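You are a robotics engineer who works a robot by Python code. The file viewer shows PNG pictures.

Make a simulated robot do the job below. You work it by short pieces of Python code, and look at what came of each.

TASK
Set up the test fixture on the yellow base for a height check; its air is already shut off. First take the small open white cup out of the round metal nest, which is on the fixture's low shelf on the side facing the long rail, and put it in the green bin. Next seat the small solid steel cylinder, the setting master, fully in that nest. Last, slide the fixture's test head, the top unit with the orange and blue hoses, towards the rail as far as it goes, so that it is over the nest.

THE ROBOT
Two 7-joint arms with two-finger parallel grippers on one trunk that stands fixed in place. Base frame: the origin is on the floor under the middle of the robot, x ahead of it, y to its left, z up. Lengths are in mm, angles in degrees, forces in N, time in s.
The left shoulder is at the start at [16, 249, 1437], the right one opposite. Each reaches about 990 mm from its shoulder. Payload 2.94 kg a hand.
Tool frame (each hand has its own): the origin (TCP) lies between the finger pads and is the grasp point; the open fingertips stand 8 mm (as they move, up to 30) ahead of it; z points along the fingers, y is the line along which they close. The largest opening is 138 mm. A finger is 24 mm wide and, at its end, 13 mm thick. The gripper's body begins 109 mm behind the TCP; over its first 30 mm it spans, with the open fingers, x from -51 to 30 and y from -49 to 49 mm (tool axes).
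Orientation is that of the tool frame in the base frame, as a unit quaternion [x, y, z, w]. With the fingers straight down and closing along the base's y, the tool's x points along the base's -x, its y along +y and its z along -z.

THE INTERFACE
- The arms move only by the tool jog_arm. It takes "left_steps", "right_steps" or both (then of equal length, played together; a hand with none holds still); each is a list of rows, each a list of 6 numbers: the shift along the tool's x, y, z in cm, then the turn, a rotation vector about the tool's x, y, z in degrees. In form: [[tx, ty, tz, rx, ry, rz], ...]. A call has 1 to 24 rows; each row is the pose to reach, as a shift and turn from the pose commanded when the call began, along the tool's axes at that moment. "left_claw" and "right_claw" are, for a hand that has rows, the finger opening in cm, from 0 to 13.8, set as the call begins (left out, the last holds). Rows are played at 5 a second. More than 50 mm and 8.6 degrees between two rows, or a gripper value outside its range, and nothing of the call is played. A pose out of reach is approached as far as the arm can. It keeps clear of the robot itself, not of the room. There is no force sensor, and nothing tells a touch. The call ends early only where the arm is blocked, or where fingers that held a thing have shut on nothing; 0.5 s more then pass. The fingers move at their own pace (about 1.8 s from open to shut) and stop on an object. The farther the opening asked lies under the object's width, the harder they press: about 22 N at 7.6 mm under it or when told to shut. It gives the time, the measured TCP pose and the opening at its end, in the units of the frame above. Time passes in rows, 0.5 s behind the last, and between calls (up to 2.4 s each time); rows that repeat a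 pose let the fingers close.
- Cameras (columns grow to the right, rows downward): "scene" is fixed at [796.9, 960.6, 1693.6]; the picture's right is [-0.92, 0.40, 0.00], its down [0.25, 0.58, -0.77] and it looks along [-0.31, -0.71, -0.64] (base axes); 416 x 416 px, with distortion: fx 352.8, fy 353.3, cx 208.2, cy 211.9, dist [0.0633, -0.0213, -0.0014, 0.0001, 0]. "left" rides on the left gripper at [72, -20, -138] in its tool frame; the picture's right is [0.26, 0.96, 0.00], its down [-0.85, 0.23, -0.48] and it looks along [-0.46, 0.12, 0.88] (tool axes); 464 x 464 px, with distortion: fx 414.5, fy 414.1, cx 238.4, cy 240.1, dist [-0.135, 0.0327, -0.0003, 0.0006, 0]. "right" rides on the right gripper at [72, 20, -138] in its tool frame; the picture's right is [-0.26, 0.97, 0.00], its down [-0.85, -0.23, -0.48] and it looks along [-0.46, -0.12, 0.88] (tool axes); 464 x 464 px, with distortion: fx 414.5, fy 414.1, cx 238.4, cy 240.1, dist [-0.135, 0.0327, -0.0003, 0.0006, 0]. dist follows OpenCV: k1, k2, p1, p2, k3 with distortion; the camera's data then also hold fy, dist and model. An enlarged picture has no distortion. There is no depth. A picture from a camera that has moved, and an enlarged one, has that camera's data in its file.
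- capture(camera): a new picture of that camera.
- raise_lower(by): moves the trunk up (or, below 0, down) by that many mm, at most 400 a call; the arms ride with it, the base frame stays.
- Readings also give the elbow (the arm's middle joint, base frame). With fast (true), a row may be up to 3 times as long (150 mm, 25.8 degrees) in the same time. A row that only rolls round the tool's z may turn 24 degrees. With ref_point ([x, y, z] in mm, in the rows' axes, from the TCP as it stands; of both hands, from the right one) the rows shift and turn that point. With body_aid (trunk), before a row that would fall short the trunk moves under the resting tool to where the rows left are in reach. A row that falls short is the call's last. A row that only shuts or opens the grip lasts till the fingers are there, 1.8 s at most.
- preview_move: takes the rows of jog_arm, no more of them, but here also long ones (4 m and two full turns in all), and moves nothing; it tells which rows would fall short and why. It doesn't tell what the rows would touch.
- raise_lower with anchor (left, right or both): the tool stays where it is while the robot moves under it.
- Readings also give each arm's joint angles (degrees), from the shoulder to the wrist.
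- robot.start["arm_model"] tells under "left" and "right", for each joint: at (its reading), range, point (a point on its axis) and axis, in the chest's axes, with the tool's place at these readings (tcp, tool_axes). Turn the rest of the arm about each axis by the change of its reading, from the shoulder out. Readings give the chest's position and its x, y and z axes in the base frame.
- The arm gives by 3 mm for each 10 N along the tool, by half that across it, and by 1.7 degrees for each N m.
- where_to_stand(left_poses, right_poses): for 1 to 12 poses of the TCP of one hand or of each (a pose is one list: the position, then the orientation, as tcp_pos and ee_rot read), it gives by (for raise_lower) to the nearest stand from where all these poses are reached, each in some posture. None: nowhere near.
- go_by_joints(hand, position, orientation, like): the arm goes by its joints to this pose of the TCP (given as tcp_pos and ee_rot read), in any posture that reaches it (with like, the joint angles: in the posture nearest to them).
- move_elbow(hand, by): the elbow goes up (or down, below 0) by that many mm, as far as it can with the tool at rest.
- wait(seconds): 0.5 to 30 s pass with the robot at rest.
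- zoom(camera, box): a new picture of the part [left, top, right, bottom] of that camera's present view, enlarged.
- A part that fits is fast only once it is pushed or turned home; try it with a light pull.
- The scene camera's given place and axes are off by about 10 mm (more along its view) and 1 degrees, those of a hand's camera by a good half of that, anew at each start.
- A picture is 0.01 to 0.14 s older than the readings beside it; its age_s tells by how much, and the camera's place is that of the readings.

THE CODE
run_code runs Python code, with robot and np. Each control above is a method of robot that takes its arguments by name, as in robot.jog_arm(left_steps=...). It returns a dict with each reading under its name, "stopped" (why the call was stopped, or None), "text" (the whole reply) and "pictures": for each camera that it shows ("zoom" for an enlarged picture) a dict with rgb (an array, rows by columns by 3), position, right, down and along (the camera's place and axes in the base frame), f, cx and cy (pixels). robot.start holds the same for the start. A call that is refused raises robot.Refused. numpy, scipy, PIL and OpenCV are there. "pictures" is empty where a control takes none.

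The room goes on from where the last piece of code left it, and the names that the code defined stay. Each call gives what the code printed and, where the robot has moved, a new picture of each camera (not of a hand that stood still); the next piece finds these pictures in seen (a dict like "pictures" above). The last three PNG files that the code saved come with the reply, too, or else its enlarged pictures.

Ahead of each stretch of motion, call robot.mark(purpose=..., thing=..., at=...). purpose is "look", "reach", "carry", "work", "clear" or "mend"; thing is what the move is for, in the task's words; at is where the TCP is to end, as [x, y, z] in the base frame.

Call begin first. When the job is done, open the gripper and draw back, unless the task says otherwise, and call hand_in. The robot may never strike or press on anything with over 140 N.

Request:
begin()

```text
The code runs in /workdir/runs/start0.
time: 0.0
left_tcp_pos: [429.4, 580.0, 1374.1]
left_ee_rot: [-0.001, 1.0, 0.0, 0.0]
left_gripper_width: 138.1
left_joint angles: [-14.8, 121.3, 19.3, 98.7, 120.8, -87.7, 13.0]
left_elbow: [71.9, 564.2, 1627.8]
right_tcp_pos: [501.4, 92.3, 1453.6]
right_ee_rot: [0.001, 1.0, 0.0, 0.0]
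right_gripper_width: 138.1
right_joint angles: [118.1, 28.1, -82.7, 63.4, -60.6, 97.7, -119.2]
right_elbow: [371.3, -225.8, 1649.6]
trunk travel left (down, up): [-607.0, 127.0]
chest position: [1.1, 1.7, 1436.2]
chest axes: [[1.0, 0.0002, -0.004], [-0.0002, 1.0, -0.0004], [0.004, 0.0004, 1.0]]
at 0 s; pictures: scene, right, left
```

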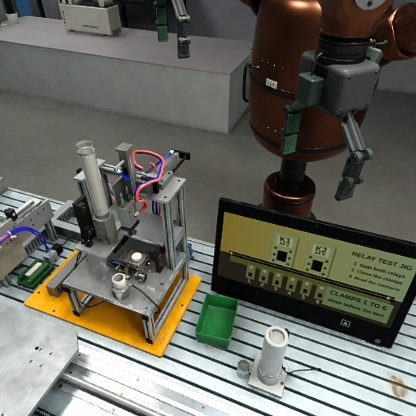

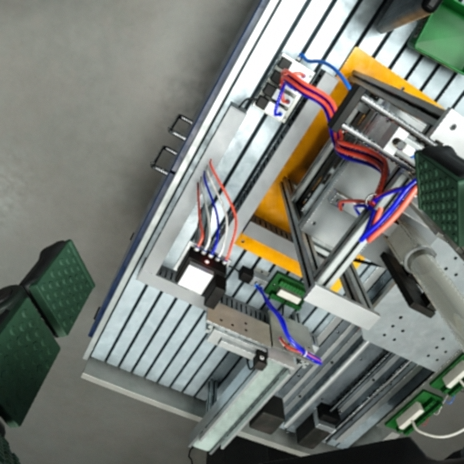

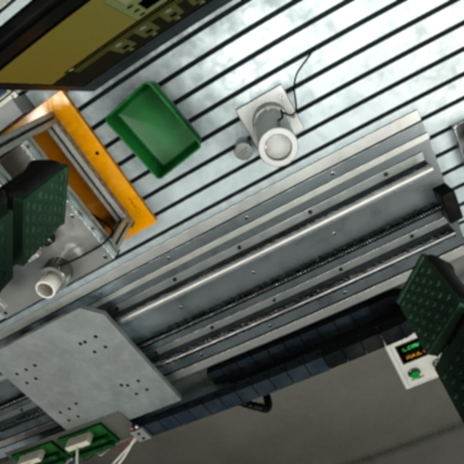

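```python
import json
from PIL import Image
print({k:(v if k not in('pictures',) else None) for k,v in robot.start.items()})
for k,p in robot.start['pictures'].items():
    print(k,{a:b for a,b in p.items() if a!='rgb'})
r=robot.zoom(camera='scene',box=[20,130,230,340])
print({a:(b if a!='rgb' else b.shape) for a,b in r['pictures']['zoom'].items()})
r=robot.zoom(camera='scene',box=[90,220,180,310])
r=robot.zoom(camera='scene',box=[190,290,310,410])
```

```text
{'stopped': None, 'text': 'time: 0.0\nleft_tcp_pos: [429.4, 580.0, 1374.1]\nleft_ee_rot: [-0.001, 1.0, 0.0, 0.0]\nleft_gripper_width: 138.1\nleft_joint angles: [-14.8, 121.3, 19.3, 98.7, 120.8, -87.7, 13.0]\nleft_elbow: [71.9, 564.2, 1627.8]\nright_tcp_pos: [501.4, 92.3, 1453.6]\nright_ee_rot: [0.001, 1.0, 0.0, 0.0]\nright_gripper_width: 138.1\nright_joint angles: [118.1, 28.1, -82.7, 63.4, -60.6, 97.7, -119.2]\nright_elbow: [371.3, -225.8, 1649.6]\ntrunk travel left (down, up): [-607.0, 127.0]\nchest position: [1.1, 1.7, 1436.2]\nchest axes: [[1.0, 0.0002, -0.004], [-0.0002, 1.0, -0.0004], [0.004, 0.0004, 1.0]]', 'time': 0.0, 'left_tcp_pos': [429.4, 580.0, 1374.1], 'left_ee_rot': [-0.001, 1.0, 0.0, 0.0], 'left_gripper_width': 138.1, 'left_joint angles': [-14.8, 121.3, 19.3, 98.7, 120.8, -87.7, 13.0], 'left_elbow': [71.9, 564.2, 1627.8], 'right_tcp_pos': [501.4, 92.3, 1453.6], 'right_ee_rot': [0.001, 1.0, 0.0, 0.0], 'right_gripper_width': 138.1, 'right_joint angles': [118.1, 28.1, -82.7, 63.4, -60.6, 97.7, -119.2], 'right_elbow': [371.3, -225.8, 1649.6], 'trunk travel left (down, up)': [-607.0, 127.0], 'chest position': [1.1, 1.7, 1436.2], 'chest axes': [[1.0, 0.0002, -0.004], [-0.0002, 1.0, -0.0004], [0.004, 0.0004, 1.0]], 'pictures': None, 'arm_model': {'left': {'at': [-14.81, 121.29, 19.26, 98.65, 120.77, -87.71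, 13.01], 'range': [[-66.0, 170.0], [-23.0, 147.0], [-147.0, 147.0], [2.0, 144.0], [-164.0, 164.0], [-115.0, 115.0], [-172.0, 172.0]], 'point': [[19.6, 174.3, 0.2], [14.0, 248.1, 0.9], [21.0, 344.3, 58.4], [68.8, 565.7, 194.0], [183.2, 567.3, 206.2], [426.8, 578.3, 197.8], [427.0, 578.3, 142.8]], 'axis': [[0.0001, -0.9552, -0.2959], [0.9669, 0.0756, -0.2439], [-0.0621, -0.8567, -0.512], [0.0851, 0.5066, -0.858], [-0.9738, 0.2247, 0.0361], [-0.2249, -0.9744, -0.0014], [-0.004, -0.0005, 1.0]], 'slides': [False, False, False, False, False, False, False], 'tcp': [427.8, 578.4, -59.2], 'tool_axes': [[-1.0, -0.0003, -0.004], [-0.0003, 1.0, 0.0005], [0.004, 0.0005, -1.0]]}, 'right': {'at': [118.15, 28.07, -82.69, 63.39, -60.6, 97.73, -119.16], 'range': [[-66.0, 170.0], [-23.0, 147.0], [-147.0, 147.0], [2.0, 144.0], [-164.0, 164.0], [-115.0, 115.0], [-172.0, 172.0]], 'point': [[19.6, -175.6, 0.1], [38.9, -240.0, 30.8], [136.1, -244.9, 86.8], [366.4, -225.0, 214.4], [442.7, -144.6, 245.1], [498.7, 90.7, 277.3], [498.9, 90.8, 222.3]], 'axis': [[-0.0001, -0.9555, 0.2951], [0.472, -0.2602, -0.8423], [0.8657, -0.0437, 0.4986], [-0.4893, 0.1353, 0.8615], [0.4818, 0.8654, 0.1378], [-0.8735, 0.4868, -0.0027], [0.004, 0.0015, -1.0]], 'slides': [False, False, False, False, False, False, False], 'tcp': [499.7, 91.1, 20.3], 'tool_axes': [[-1.0, -0.0006, -0.004], [-0.0006, 1.0, 0.0015], [0.004, 0.0015, -1.0]]}}}
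scene {'position': array([ 796.9,  960.6, 1693.6]), 'right': array([-0.9175,  0.3978,  0.    ]), 'down': array([ 0.2527,  0.5827, -0.7724]), 'along': array([-0.3073, -0.7086, -0.6351]), 'f': 352.8, 'cx': 208.2, 'cy': 211.9, 'fy': 353.3, 'dist': array([ 0.0633, -0.0213, -0.0014,  0.0001,  0.    ]), 'model': 'radial', 'age_s': 0.118}
right {'position': array([ 429.9,  111.9, 1592.4]), 'right': array([0.2603, 0.9655, 0.0017]), 'down': array([ 0.8486, -0.2297,  0.4767]), 'along': array([ 0.4607, -0.1226, -0.8791]), 'f': 414.5, 'cx': 238.4, 'cy': 240.1, 'fy': 414.1, 'dist': array([-0.135 ,  0.0327, -0.0003,  0.0006,  0.    ]), 'model': 'radial', 'age_s': 0.118}
left {'position': array([ 356.6,  558.5, 1513.4]), 'right': array([-0.2621,  0.9651, -0.0011]), 'down': array([0.8485, 0.2311, 0.476 ]), 'along': array([ 0.4596,  0.1239, -0.8794]), 'f': 414.5, 'cx': 238.4, 'cy': 240.1, 'fy': 414.1, 'dist': array([-0.135 ,  0.0327, -0.0003,  0.0006,  0.    ]), 'model': 'radial', 'age_s': 0.129}
{'position': array([ 796.9,  960.6, 1693.6]), 'right': array([-0.9175,  0.3978,  0.    ]), 'down': array([ 0.2527,  0.5827, -0.7724]), 'along': array([-0.3073, -0.7086, -0.6351]), 'f': 703.8, 'cx': 370.9, 'cy': 162.3, 'age_s': 0.118, 'rgb': (416, 416, 3)}
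at 0 s; pictures: 002_zoom.png, 003_zoom.png, 004_zoom.png
```

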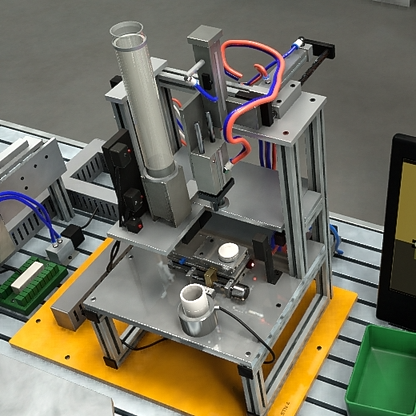

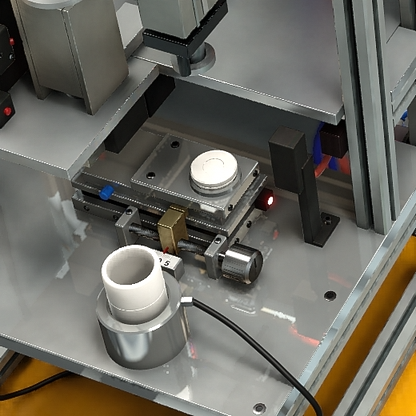

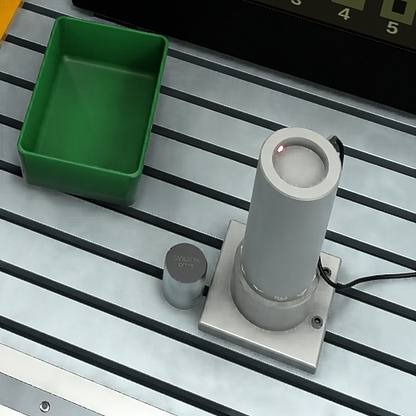

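```python
import cv2
Z={}
def zm(name,cam,box):
    r=robot.zoom(camera=cam,box=box); p=r['pictures']['zoom']; Z[name]=p
    im=Image.fromarray(p['rgb']).resize((p['rgb'].shape[1]*2,p['rgb'].shape[0]*2),Image.LANCZOS); im.save(name+'.png'); return p
zm('l_cup','left',[0,200,120,320])
zm('l_mast','left',[210,75,320,185])
zm('r_head','right',[290,110,464,284])
```

```text
at 0 s; pictures: l_cup.png, l_mast.png, r_head.png
```

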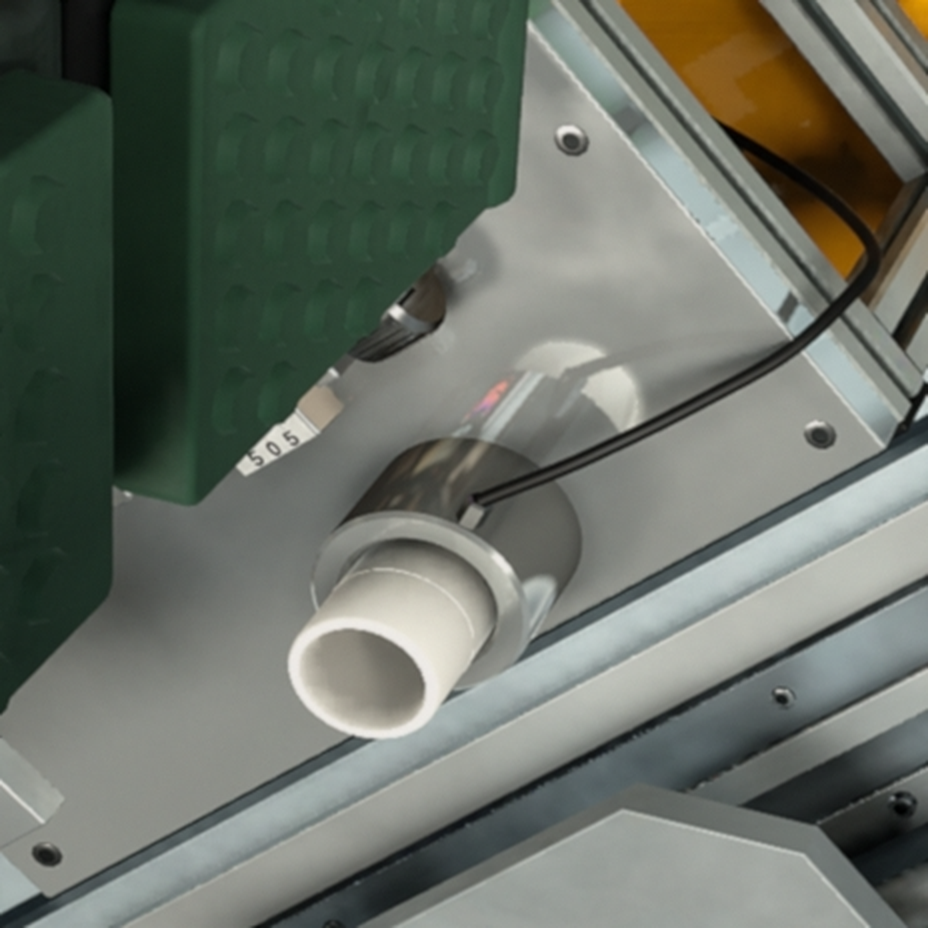

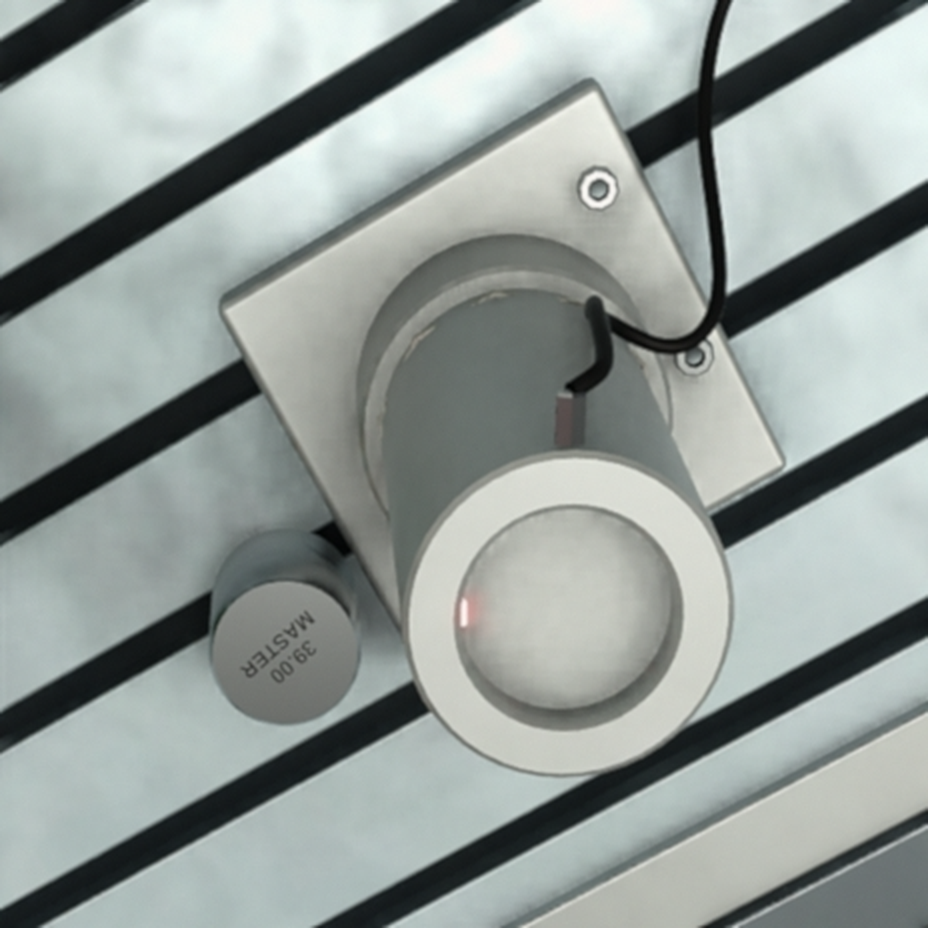

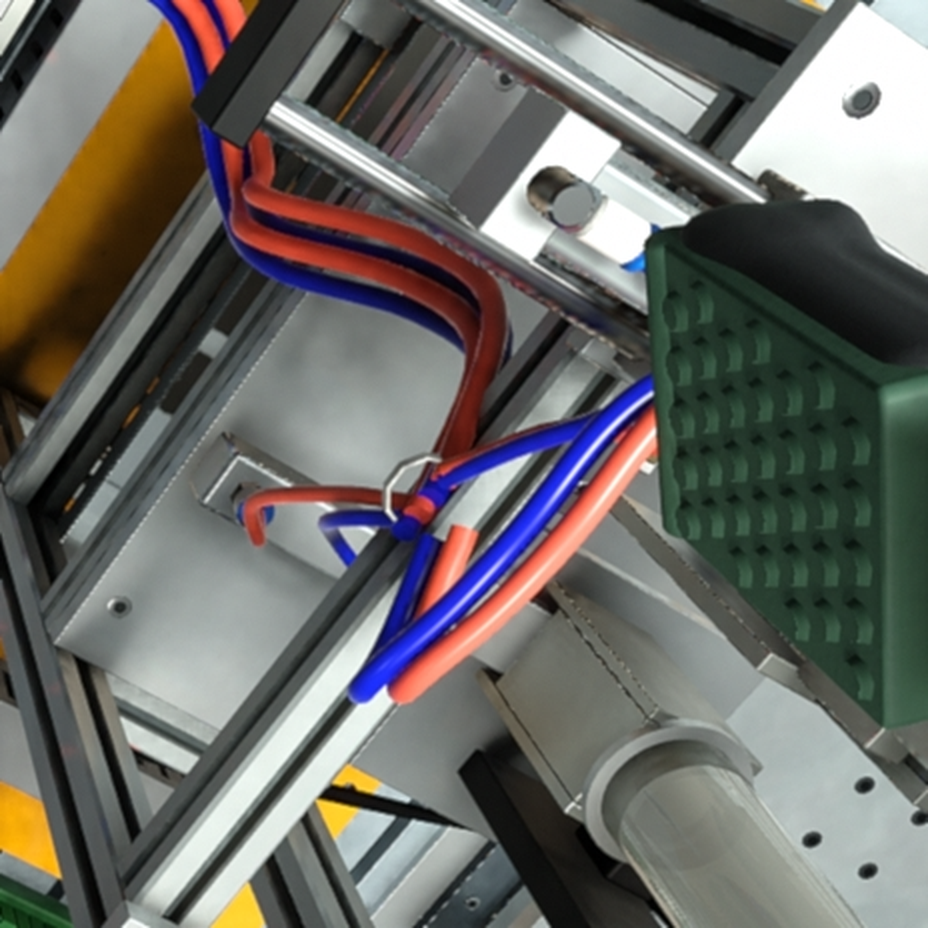

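```python
zm('s_head','scene',[95,130,200,235])
zm('s_cup','scene',[90,250,160,320])
zm('s_mast','scene',[225,318,305,398])
```

```text
at 0 s; pictures: s_head.png, s_cup.png, s_mast.png
```

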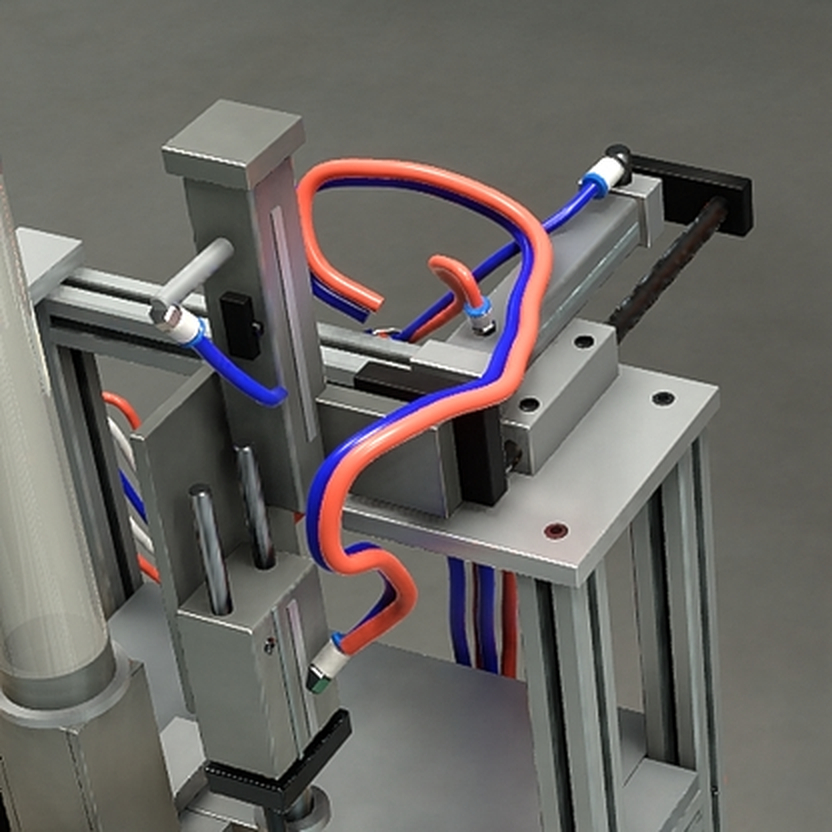

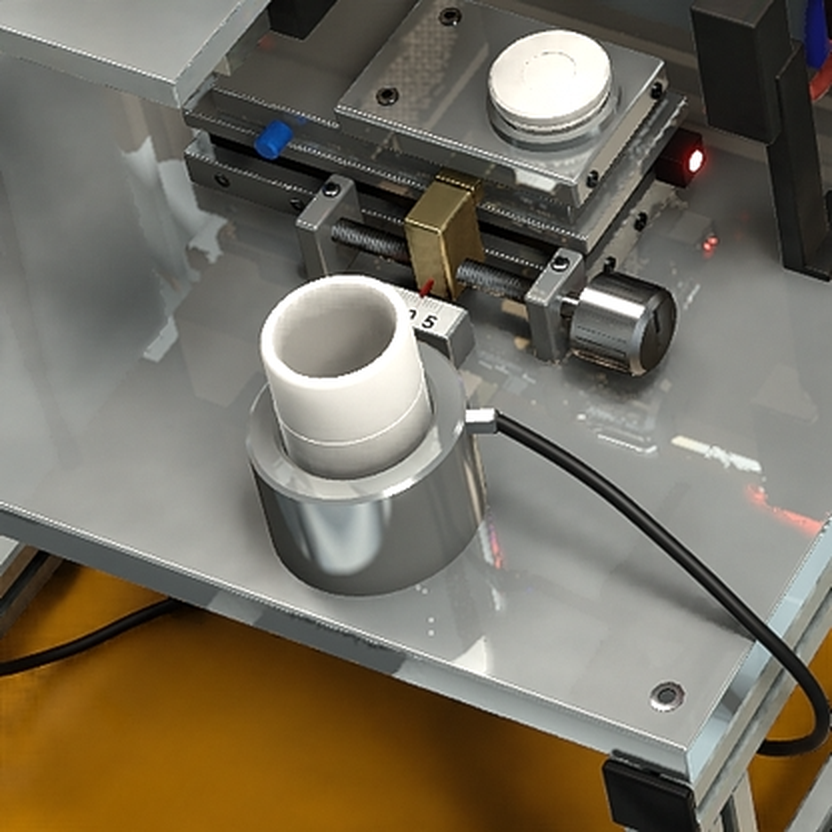

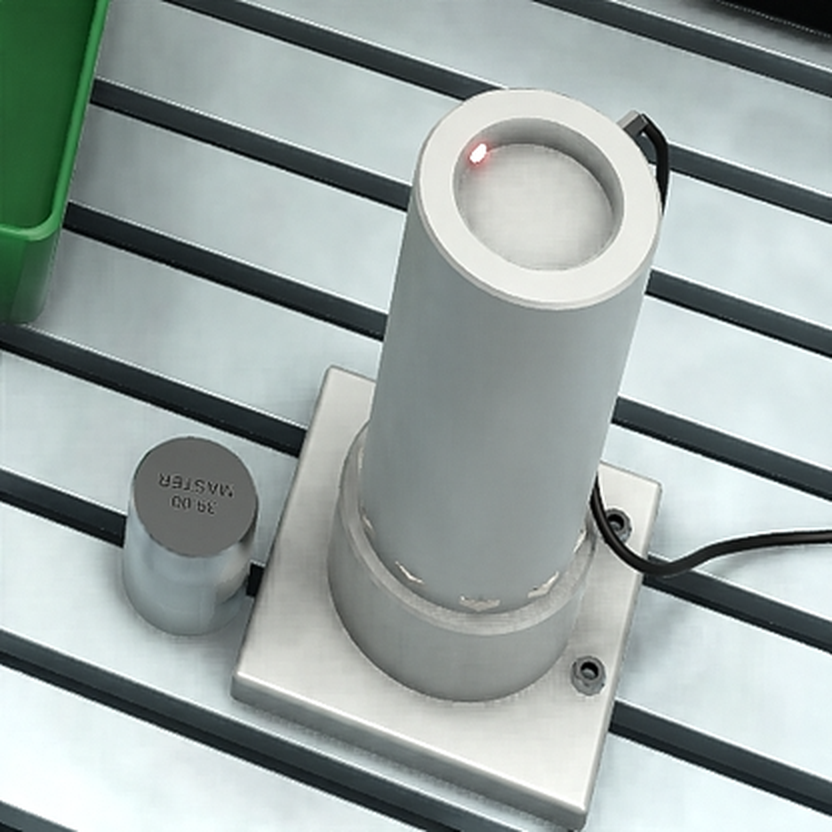

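```python
from scipy.spatial.transform import Rotation as Rot
np.set_printoptions(precision=1,suppress=True)
def ray(p,u,v,s=2):
    u=(u+0.5)/s-0.5; v=(v+0.5)/s-0.5
    if 'dist' in p:
        K=np.array([[p['f'],0,p['cx']],[0,p['fy'],p['cy']],[0,0,1]])
        x,y=cv2.undistortPoints(np.array([[[u,v]]],float),K,np.array(p['dist']))[0,0]
    else:
        x=(u-p['cx'])/p['f']; y=(v-p['cy'])/p.get('fy',p['f'])
    d=x*np.array(p['right'])+y*np.array(p['down'])+np.array(p['along'])
    return np.array(p['position'],float),d/np.linalg.norm(d)
def tri(*rs):
    A=np.zeros((3,3));b=np.zeros(3)
    for o,d in rs:
        M=np.eye(3)-np.outer(d,d);A+=M;b+=M@o
    P=np.linalg.solve(A,b)
    return P,[round(float(np.linalg.norm(np.cross(P-o,d))),1) for o,d in rs]
def onz(r,z):
    o,d=r; return o+d*(z-o[2])/d[2]
def proj(p,P,s=2):
    v=np.atleast_2d(P)-p['position']
    c=np.stack([v@p['right'],v@p['down'],v@p['along']],1)
    if 'dist' in p:
        K=np.array([[p['f'],0,p['cx']],[0,p['fy'],p['cy']],[0,0,1]])
        uv=cv2.projectPoints(c,np.zeros(3),np.zeros(3),K,np.array(p['dist']))[0][:,0]
    else:
        uv=c[:,:2]/c[:,2:]*p['f']+[p['cx'],p['cy']]
    return (uv+0.5)*s-0.5
pairs={
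'cup top':(('l_cup',361,677),('s_cup',337,332)),
'shelf screw':(('l_cup',820,434),('s_cup',667,696)),
'shelf corner':(('l_cup',884,447),('s_cup',688,750)),
'nest sensor':(('l_cup',474,508),('s_cup',490,415)),
'master top':(('l_mast',287,652),('s_mast',196,496)),
'tower top':(('l_mast',570,614),('s_mast',540,196)),
'plate c1':(('l_mast',222,308),('s_mast',331,368)),
'plate c2':(('l_mast',595,84),('s_mast',660,482)),
'plate c3':(('l_mast',785,464),('s_mast',585,815)),
'plate screw':(('l_mast',598,188),('s_mast',617,521)),
'plate screw2':(('l_mast',694,356),('s_mast',589,670)),
}
for k,v in pairs.items():
    print(k,*tri(*[ray(Z[n],a,b) for n,a,b in v]))
for k in ['scene','left','right']:
    Z[k+'0']=robot.start['pictures'][k]
    Image.fromarray(Z[k+'0']['rgb']).resize((Z[k+'0']['rgb'].shape[1]*2,)*2,Image.LANCZOS).save(k+'0.png')
```

```text
cup top [ 770.7  367.9 1027.8] [5.4, 5.4]
shelf screw [727.2 438.7 971.8] [6.7, 6.7]
shelf corner [726.8 452.5 971.7] [6.6, 6.6]
nest sensor [745.1 377.4 999.4] [6.1, 6.1]
master top [543.  609.5 865.2] [8.6, 8.6]
tower top [ 487.9  638.5 1000.1] [8.3, 8.3]
plate c1 [488.4 581.3 836.4] [8.7, 8.7]
plate c2 [430.2 638.5 838.2] [9.1, 9.1]
plate c3 [488.3 697.2 837.5] [9.2, 9.2]
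plate screw [447.2 644.4 843.1] [8.8, 8.8]
plate screw2 [472.1 671.9 843.2] [9.1, 9.1]
at 0 s; pictures: scene0.png, left0.png, right0.png
```

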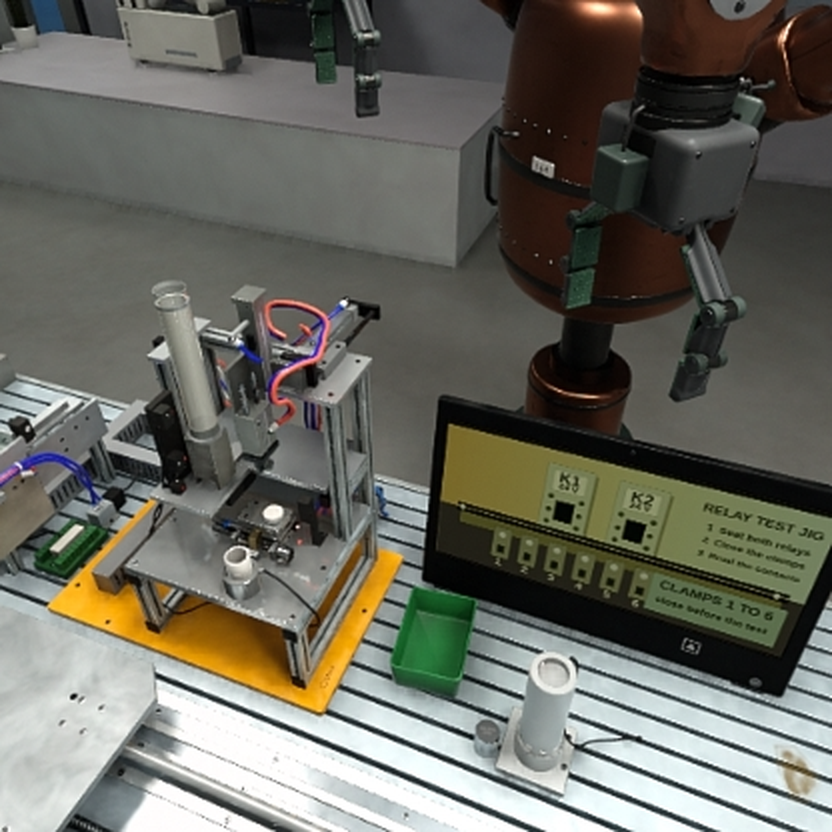

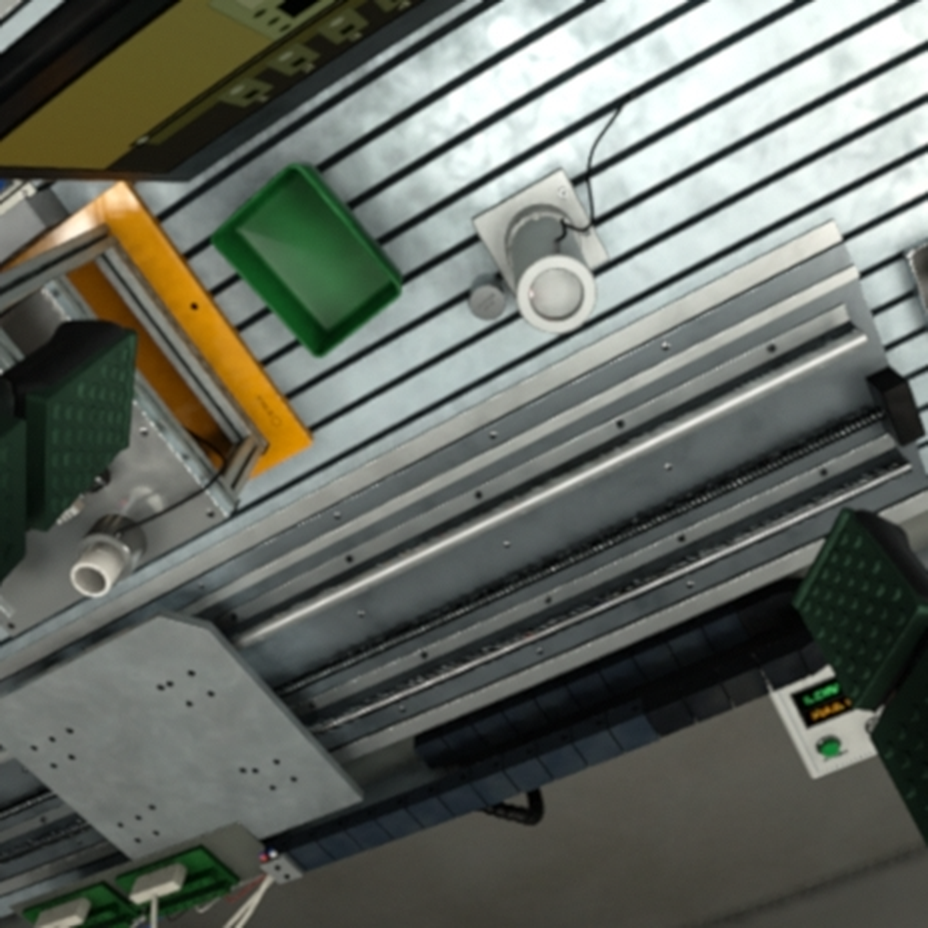

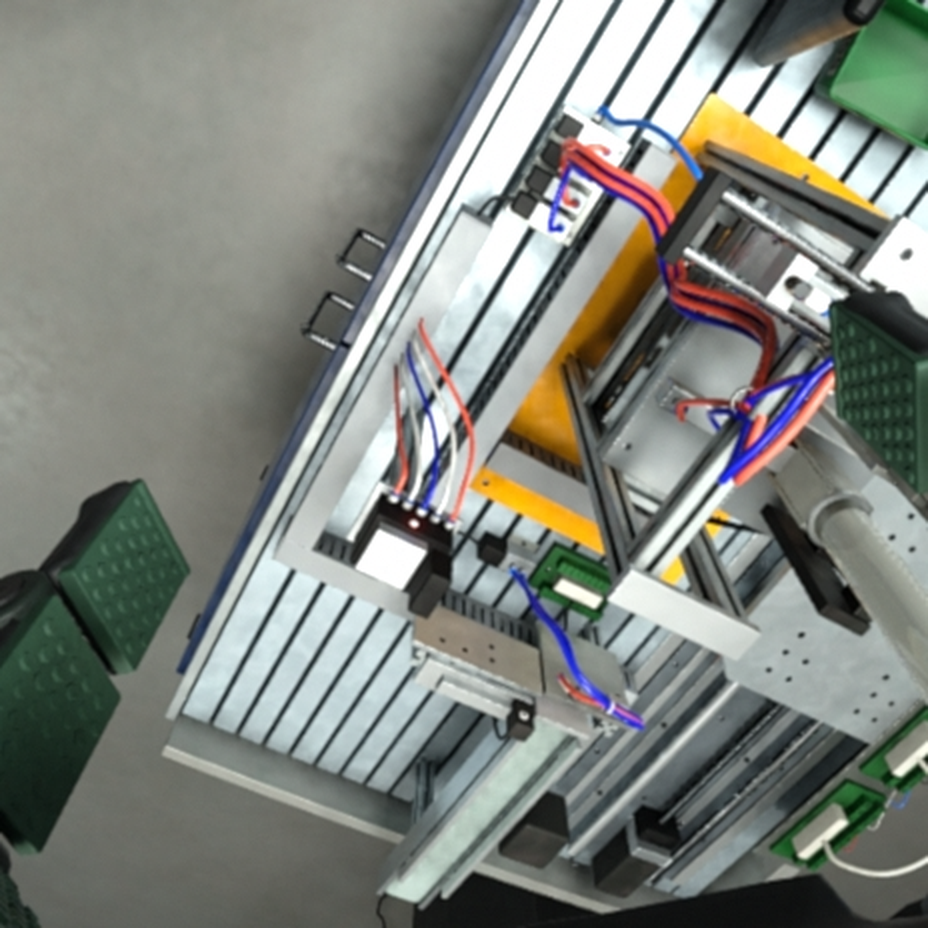

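```python
zm('s_bin','scene',[140,255,260,375])
zm('l_bin','left',[40,70,220,250])
zm('r_bin','right',[314,0,464,150])
```

```text
at 0 s; pictures: s_bin.png, l_bin.png, r_bin.png
```

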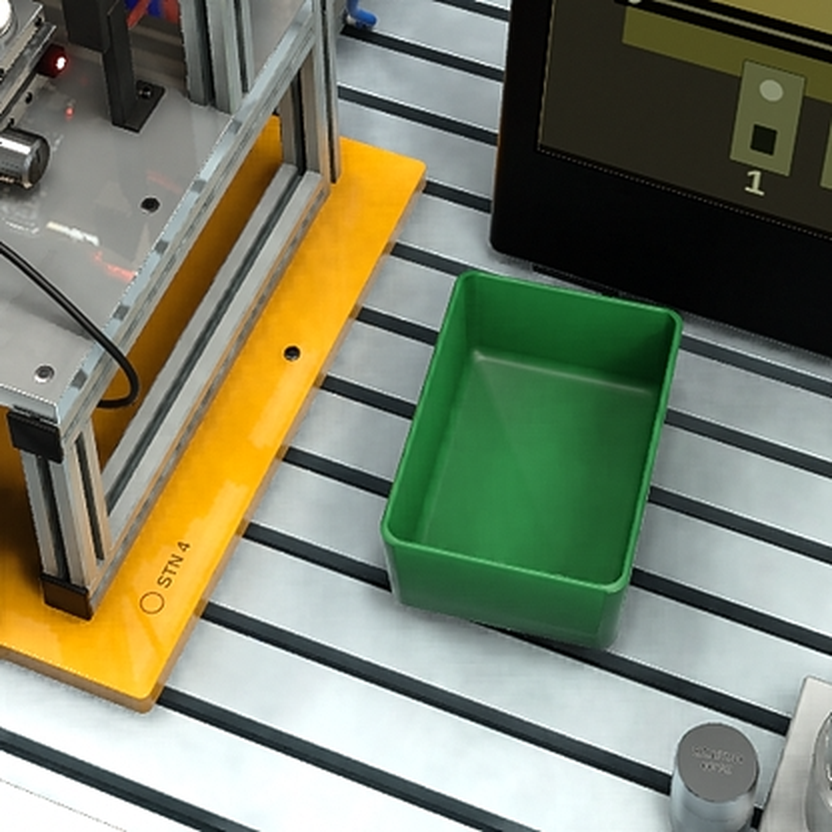

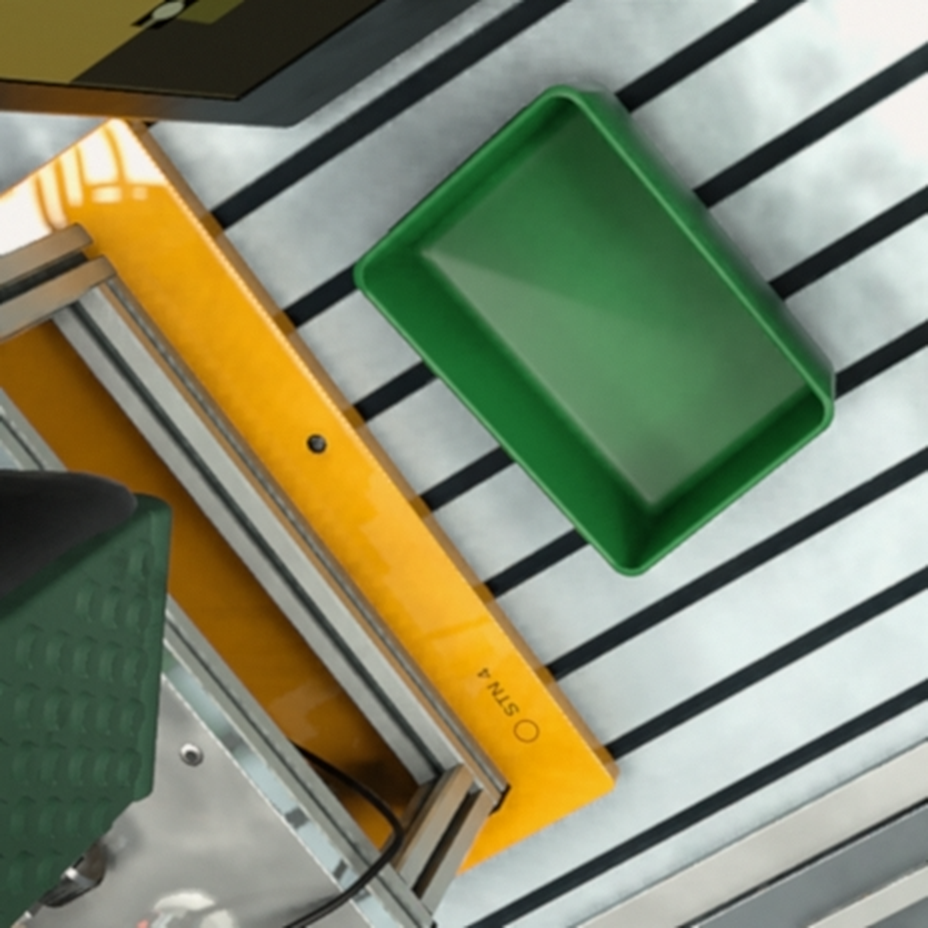

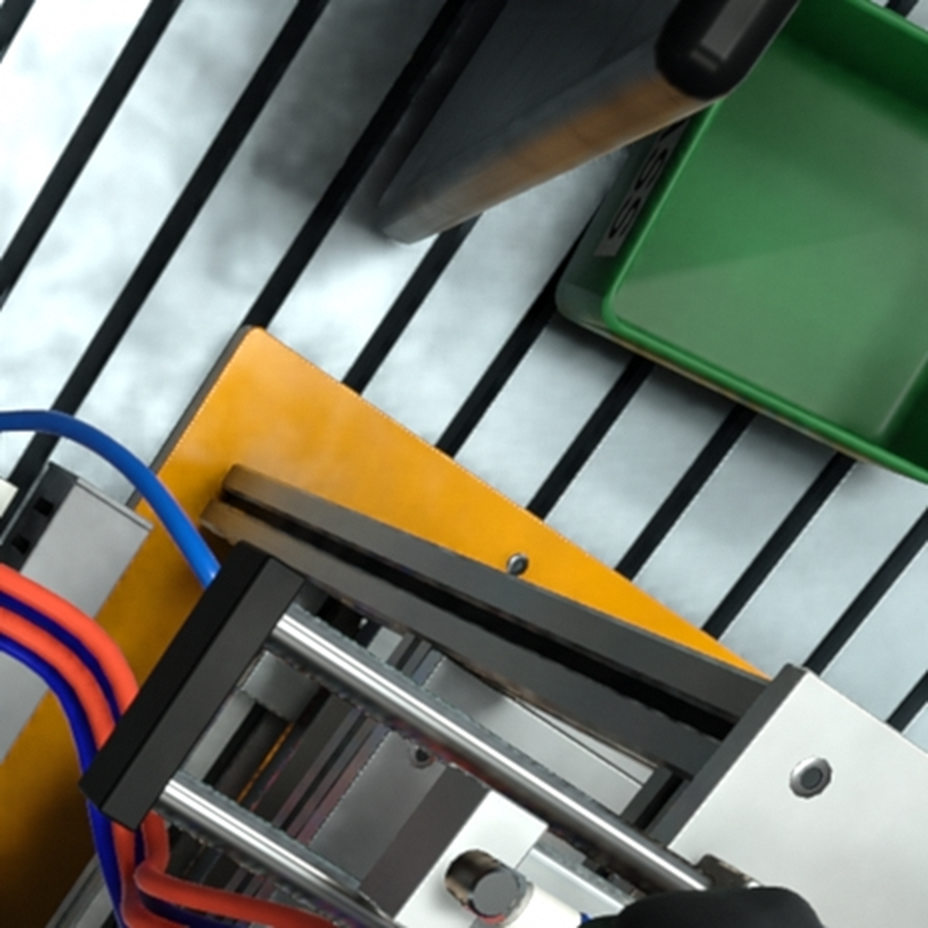

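```python
zm('s_car','scene',[0,276,140,416])
zm('l_car','left',[0,274,190,464])
zm('r_car','right',[224,190,464,430])
```

```text
at 0 s; pictures: s_car.png, l_car.png, r_car.png
```

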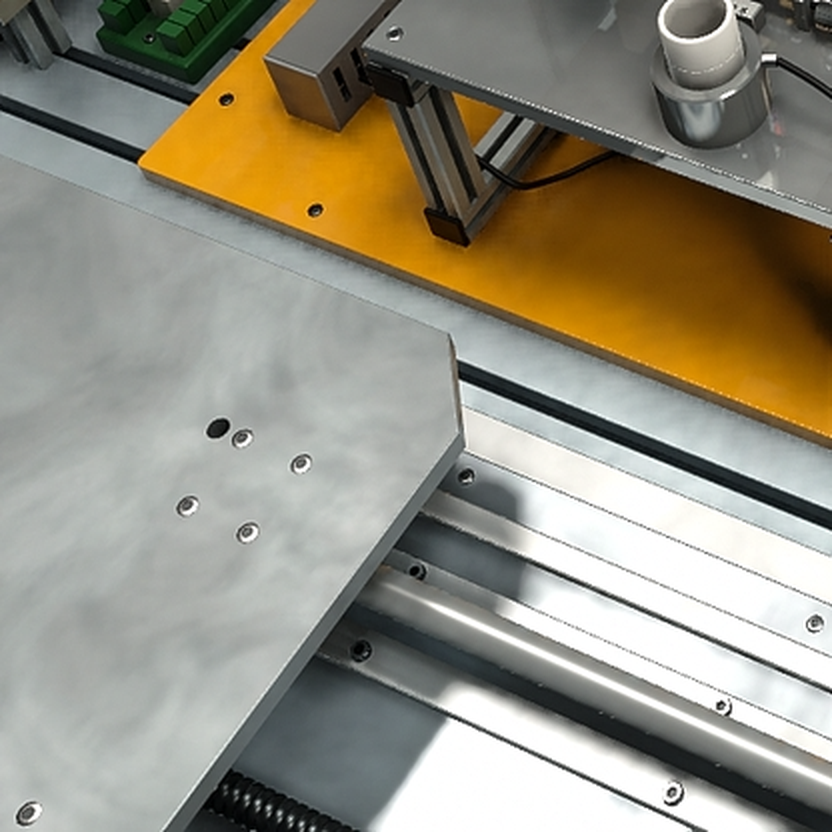

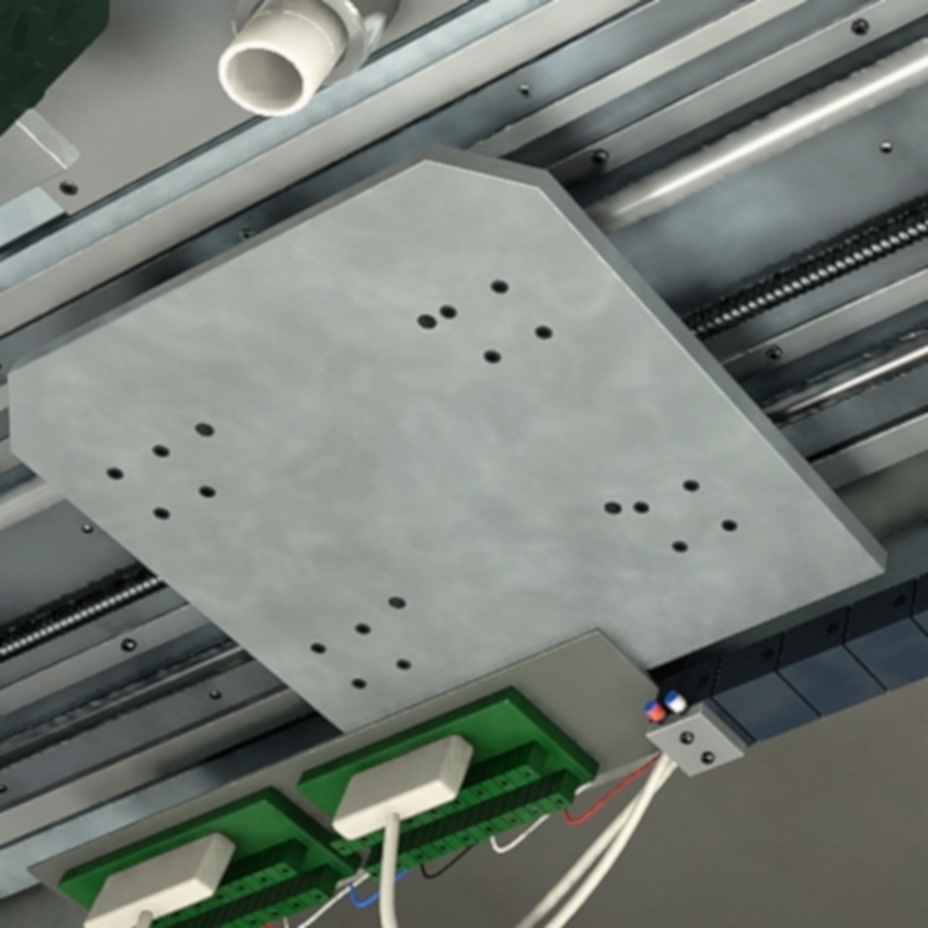

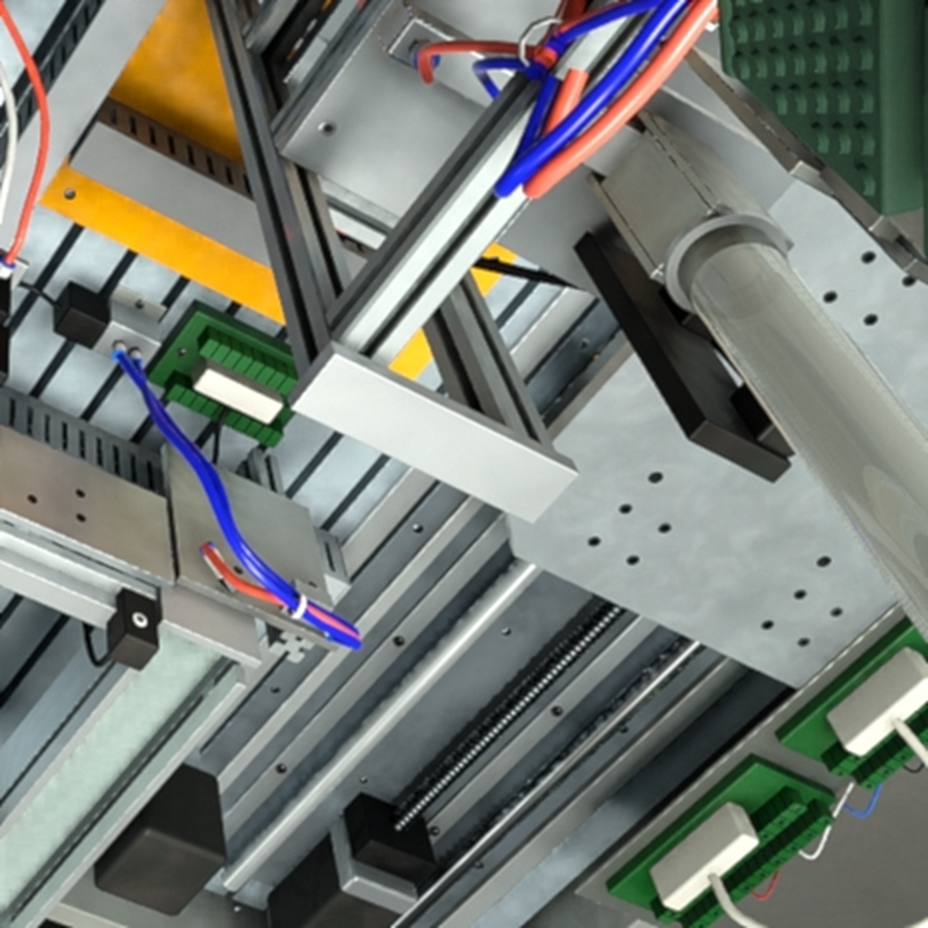

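```python
from scipy.optimize import least_squares
def camof(n):
    return {'s':'scene','l':'left','r':'right'}[n[0]]
OBS={k:list(v) for k,v in pairs.items()}
del OBS['nest sensor']
OBS['shelf screw'].append(('s_bin',44,373))
OBS.update({
'y hole':[('s_bin',292,353),('l_bin',317,443),('r_bin',517,564)],
'y ring':[('s_bin',152,602),('l_bin',526,730)],
'y cback':[('s_bin',425,165),('r_bin',254,328)],
'y cfront':[('s_bin',149,700),('l_bin',612,786)],
'shelf screw2':[('s_bin',150,204),('l_bin',191,754),('l_cup',571,139)],
'shelf screw3':[('s_car',394,33),('l_cup',47,854),('l_car',69,188)],
'top screw':[('s_head',663,398),('r_bin',811,777),('r_head',861,100)],
'car h':[('s_car',218,427),('l_car',427,321)],
'car a':[('s_car',242,438),('l_car',448,312),('r_car',830,297)],
'car b':[('s_car',301,463),('l_car',500,287),('r_car',867,257)],
'car c':[('s_car',188,506),('l_car',492,356),('r_car',871,320)],
'car d':[('s_car',247,532),('l_car',544,332),('r_car',908,281)],
'car2 h':[('l_car',204,429),('r_car',656,477)],
'car2 a':[('l_car',161,451),('r_car',626,509)],
'car2 b':[('l_car',115,473),('r_car',594,541)],
'car2 c':[('l_car',207,491),('r_car',665,527)],
'car2 d':[('l_car',161,513),('r_car',633,560)],
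'car3 h':[('l_car',397,602),('r_car',824,562)],
'car3 a':[('l_car',363,628),('r_car',800,594)],
'car3 b':[('l_car',318,648),('r_car',767,625)],
'car3 c':[('l_car',403,664),('r_car',836,611)],
'car3 d':[('l_car',359,683),('r_car',804,642)],
'bin1':[('s_bin',465,274),('l_bin',359,275),('r_bin',607,322)],
'bin2':[('s_bin',680,314),('l_bin',562,90)],
'bin3':[('s_bin',621,587),('l_bin',829,412)],
'bin4':[('s_bin',385,537),('l_bin',631,572)],
})
PLANES=[[k for k in OBS if k.startswith('car') and not k.endswith('h')],['y hole','y ring','y cback','y cfront'],['shelf screw','shelf screw2','shelf screw3'],['plate c1','plate c2','plate c3']]
CAL={c:np.zeros(6) for c in['scene','left','right']}
def cc(n,cal=None):
    cal=CAL if cal is None else cal
    p=Z[n]; e=cal[camof(n)]
    R=np.stack([p['right'],p['down'],p['along']],1)
    R2=R@Rot.from_rotvec(np.radians(e[3:])).as_matrix()
    q=dict(p); q['position']=p['position']+R@e[:3]; q['right'],q['down'],q['along']=R2.T
    return q
def R_(n,u,v): return ray(cc(n),u,v)
def T(*o): return tri(*[R_(*a) for a in o])
EXTRA=[]
def ba(verbose=True):
    global CAL,PTS
    keys=list(OBS); x0=np.concatenate([CAL[c] for c in CAL]+[T(*OBS[k])[0] for k in keys])
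    names={o[0] for k in keys for o in OBS[k]}
    def f(x):
        cal={c:x[6*i:6*i+6] for i,c in enumerate(CAL)}
        P={k:x[18+3*i:21+3*i] for i,k in enumerate(keys)}
        C={n:cc(n,cal) for n in names}
        r=[cal['scene']/[7,7,12,.7,.7,.7],cal['left']/[4,4,6,.4,.4,.4],cal['right']/[4,4,6,.4,.4,.4]]
        for k in keys:
            for n,u,v in OBS[k]:
                d=np.linalg.norm(P[k]-C[n]['position'])
                sig=np.hypot(1.2,0.6*2*C[n]['f']/d)
                r.append((proj(C[n],P[k])[0]-[u,v])/sig)
        for pl in PLANES:
            z=np.array([P[k][2] for k in pl]); r.append((z-z.mean())/0.6)
        for e in EXTRA: r.append(np.atleast_1d(e(P,cal)))
        return np.concatenate(r)
    s=least_squares(f,x0,loss='soft_l1',f_scale=2)
    x=s.x; CAL={c:x[6*i:6*i+6] for i,c in enumerate(CAL)}
    PTS={k:x[18+3*i:21+3*i] for i,k in enumerate(keys)}
    sd=np.sqrt(np.diag(np.linalg.inv(s.jac.T@s.jac)))
    if verbose:
        for i,c in enumerate(CAL): print(c,np.round(CAL[c],2).tolist(),np.round(sd[6*i:6*i+6],2).tolist())
        for i,k in enumerate(keys): print(k,PTS[k],T(*OBS[k])[1],sd[18+3*i:21+3*i])
ba()
```

```text
scene [8.51, 0.28, 0.68, -0.1, 0.35, -0.18] [4.89, 5.1, 7.24, 0.29, 0.3, 0.22]
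left [-0.86, -1.35, 4.05, 0.17, -0.33, 0.04] [3.42, 3.27, 4.1, 0.22, 0.24, 0.24]
right [0.58, 3.27, -2.09, 0.12, 0.17, 0.31] [3.77, 3.46, 4.31, 0.21, 0.3, 0.26]
cup top [ 760.3  370.8 1029.7] [0.4, 0.4] [5.4 3.8 7.1]
shelf screw [717.5 440.6 973.6] [0.2, 0.1, 0.2] [5.1 3.8 7.7]
shelf corner [717.3 454.3 973.2] [0.1, 0.1] [5.1 3.8 7.6]
master top [535.7 610.5 865.9] [0.1, 0.1] [4.3 4.4 8.7]
tower top [ 481.4  639.6 1000.7] [0.2, 0.2] [3.9 4.3 7.1]
plate c1 [481.3 582.7 837.6] [0.0, 0.0] [4.2 4.3 9. ]
plate c2 [423.5 639.7 837.8] [0.1, 0.1] [4.1 4.6 9. ]
plate c3 [481.6 698.  837.4] [0.1, 0.1] [4.2 5.  8.9]
plate screw [440.5 645.6 843.3] [0.1, 0.1] [4.1 4.6 8.9]
plate screw2 [465.4 672.8 842.9] [0.1, 0.1] [4.2 4.8 8.9]
y hole [607.2 374.3 839.5] [0.3, 0.2, 0.5] [4.7 4.1 9.3]
y ring [695.1 458.5 839.4] [0.1, 0.1] [5.3 4.1 9.2]
y cback [517.6 302.9 839.1] [0.2, 0.2] [4.4 4.2 9.3]
y cfront [708.7 494.  839.2] [1.3, 1.3] [5.4 4.2 9.2]
shelf screw2 [661.1 384.5 973.6] [0.2, 0.1, 0.1] [4.7 3.7 7.7]
shelf screw3 [878.1 280.  973.7] [0.2, 0.1, 0.1] [6.7 4.5 7.7]
top screw [ 568.9  291.3 1209.8] [0.2, 0.2, 0.0] [3.9 3.4 5.3]
car h [972.9 397.7 911.8] [0.2, 0.2] [7.7 4.5 8.5]
car a [964.6 406.4 912.2] [0.0, 0.1, 0.1] [7.6 4.5 8.5]
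car b [944.4 426.5 912.1] [0.2, 0.3, 0.3] [7.3 4.4 8.5]
car c [985.5 427.5 912.2] [0.2, 0.3, 0.3] [7.8 4.5 8.5]
car d [965.5 447.5 912.1] [0.2, 0.2, 0.1] [7.5 4.5 8.5]
car2 h [1064.3  305.7  912.2] [0.1, 0.1] [8.8 4.9 8.6]
car2 a [1083.8  286.9  912.1] [0.1, 0.1] [8.9 5.1 8.5]
car2 b [1103.7  266.5  912.1] [0.0, 0.0] [9.2 5.2 8.5]
car2 c [1104.2  307.9  912.2] [0.0, 0.0] [9.2 5.  8.5]
car2 d [1124.9  287.4  912.1] [0.1, 0.1] [9.4 5.2 8.5]
car3 h [1157.2  398.1  912.2] [0.2, 0.2] [9.9 5.  8.7]
car3 a [1180.   383.4  912.2] [0.0, 0.0] [10.   5.1  8.5]
car3 b [1200.7  362.9  912.1] [0.0, 0.0] [10.3  5.2  8.5]
car3 c [1200.8  404.2  912.2] [0.3, 0.3] [10.3  5.1  8.5]
car3 d [1221.4  384.2  912.2] [0.0, 0.0] [10.5  5.2  8.5]
bin1 [537.6 391.5 876.6] [0.5, 0.5, 0.9] [4.3 3.9 8.8]
bin2 [466.8 444.9 879.3] [0.6, 0.6] [4.  3.9 9. ]
bin3 [540.7 541.6 876. ] [0.7, 0.7] [4.3 4.1 8.7]
bin4 [611.3 488.9 875. ] [0.4, 0.4] [4.6 4.  8.8]
at 0 s; pictures: none, as the robot has not moved
```

```python
S2=np.sqrt(.5)
FA=np.array([[S2,S2,0],[-S2,S2,0],[0,0,1]])  # columns a,b,z
def ab(P): return np.asarray(P)@FA
def xy(Q): return np.asarray(Q)@FA.T
for k in PTS: 
    if not k.startswith('car'): print(k,ab(PTS[k]))
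zm('s_fix','scene',[55,130,205,280])
zm('s_low','scene',[95,185,175,265])
zm('r_top','right',[364,130,464,290])
```

```text
cup top [ 275.4  799.7 1029.7]
shelf screw [195.8 818.9 973.6]
shelf corner [186.  828.4 973.2]
master top [-52.9 810.4 865.9]
tower top [-111.9  792.7 1000.7]
plate c1 [-71.7 752.4 837.6]
plate c2 [-152.9  751.9  837.8]
plate c3 [-153.   834.1  837.4]
plate screw [-145.   768.   843.3]
plate screw2 [-146.7  804.9  842.9]
y hole [164.6 694.  839.5]
y ring [167.3 815.7 839.4]
y cback [151.9 580.2 839.1]
y cfront [151.8 850.4 839.2]
shelf screw2 [195.6 739.4 973.6]
shelf screw3 [422.9 818.9 973.7]
top screw [ 196.3  608.3 1209.8]
bin1 [103.3 657.  876.6]
bin2 [ 15.4 644.7 879.3]
bin3 [ -0.6 765.3 876. ]
bin4 [ 86.5 778.  875. ]
at 0 s; pictures: s_fix.png, s_low.png, r_top.png
```

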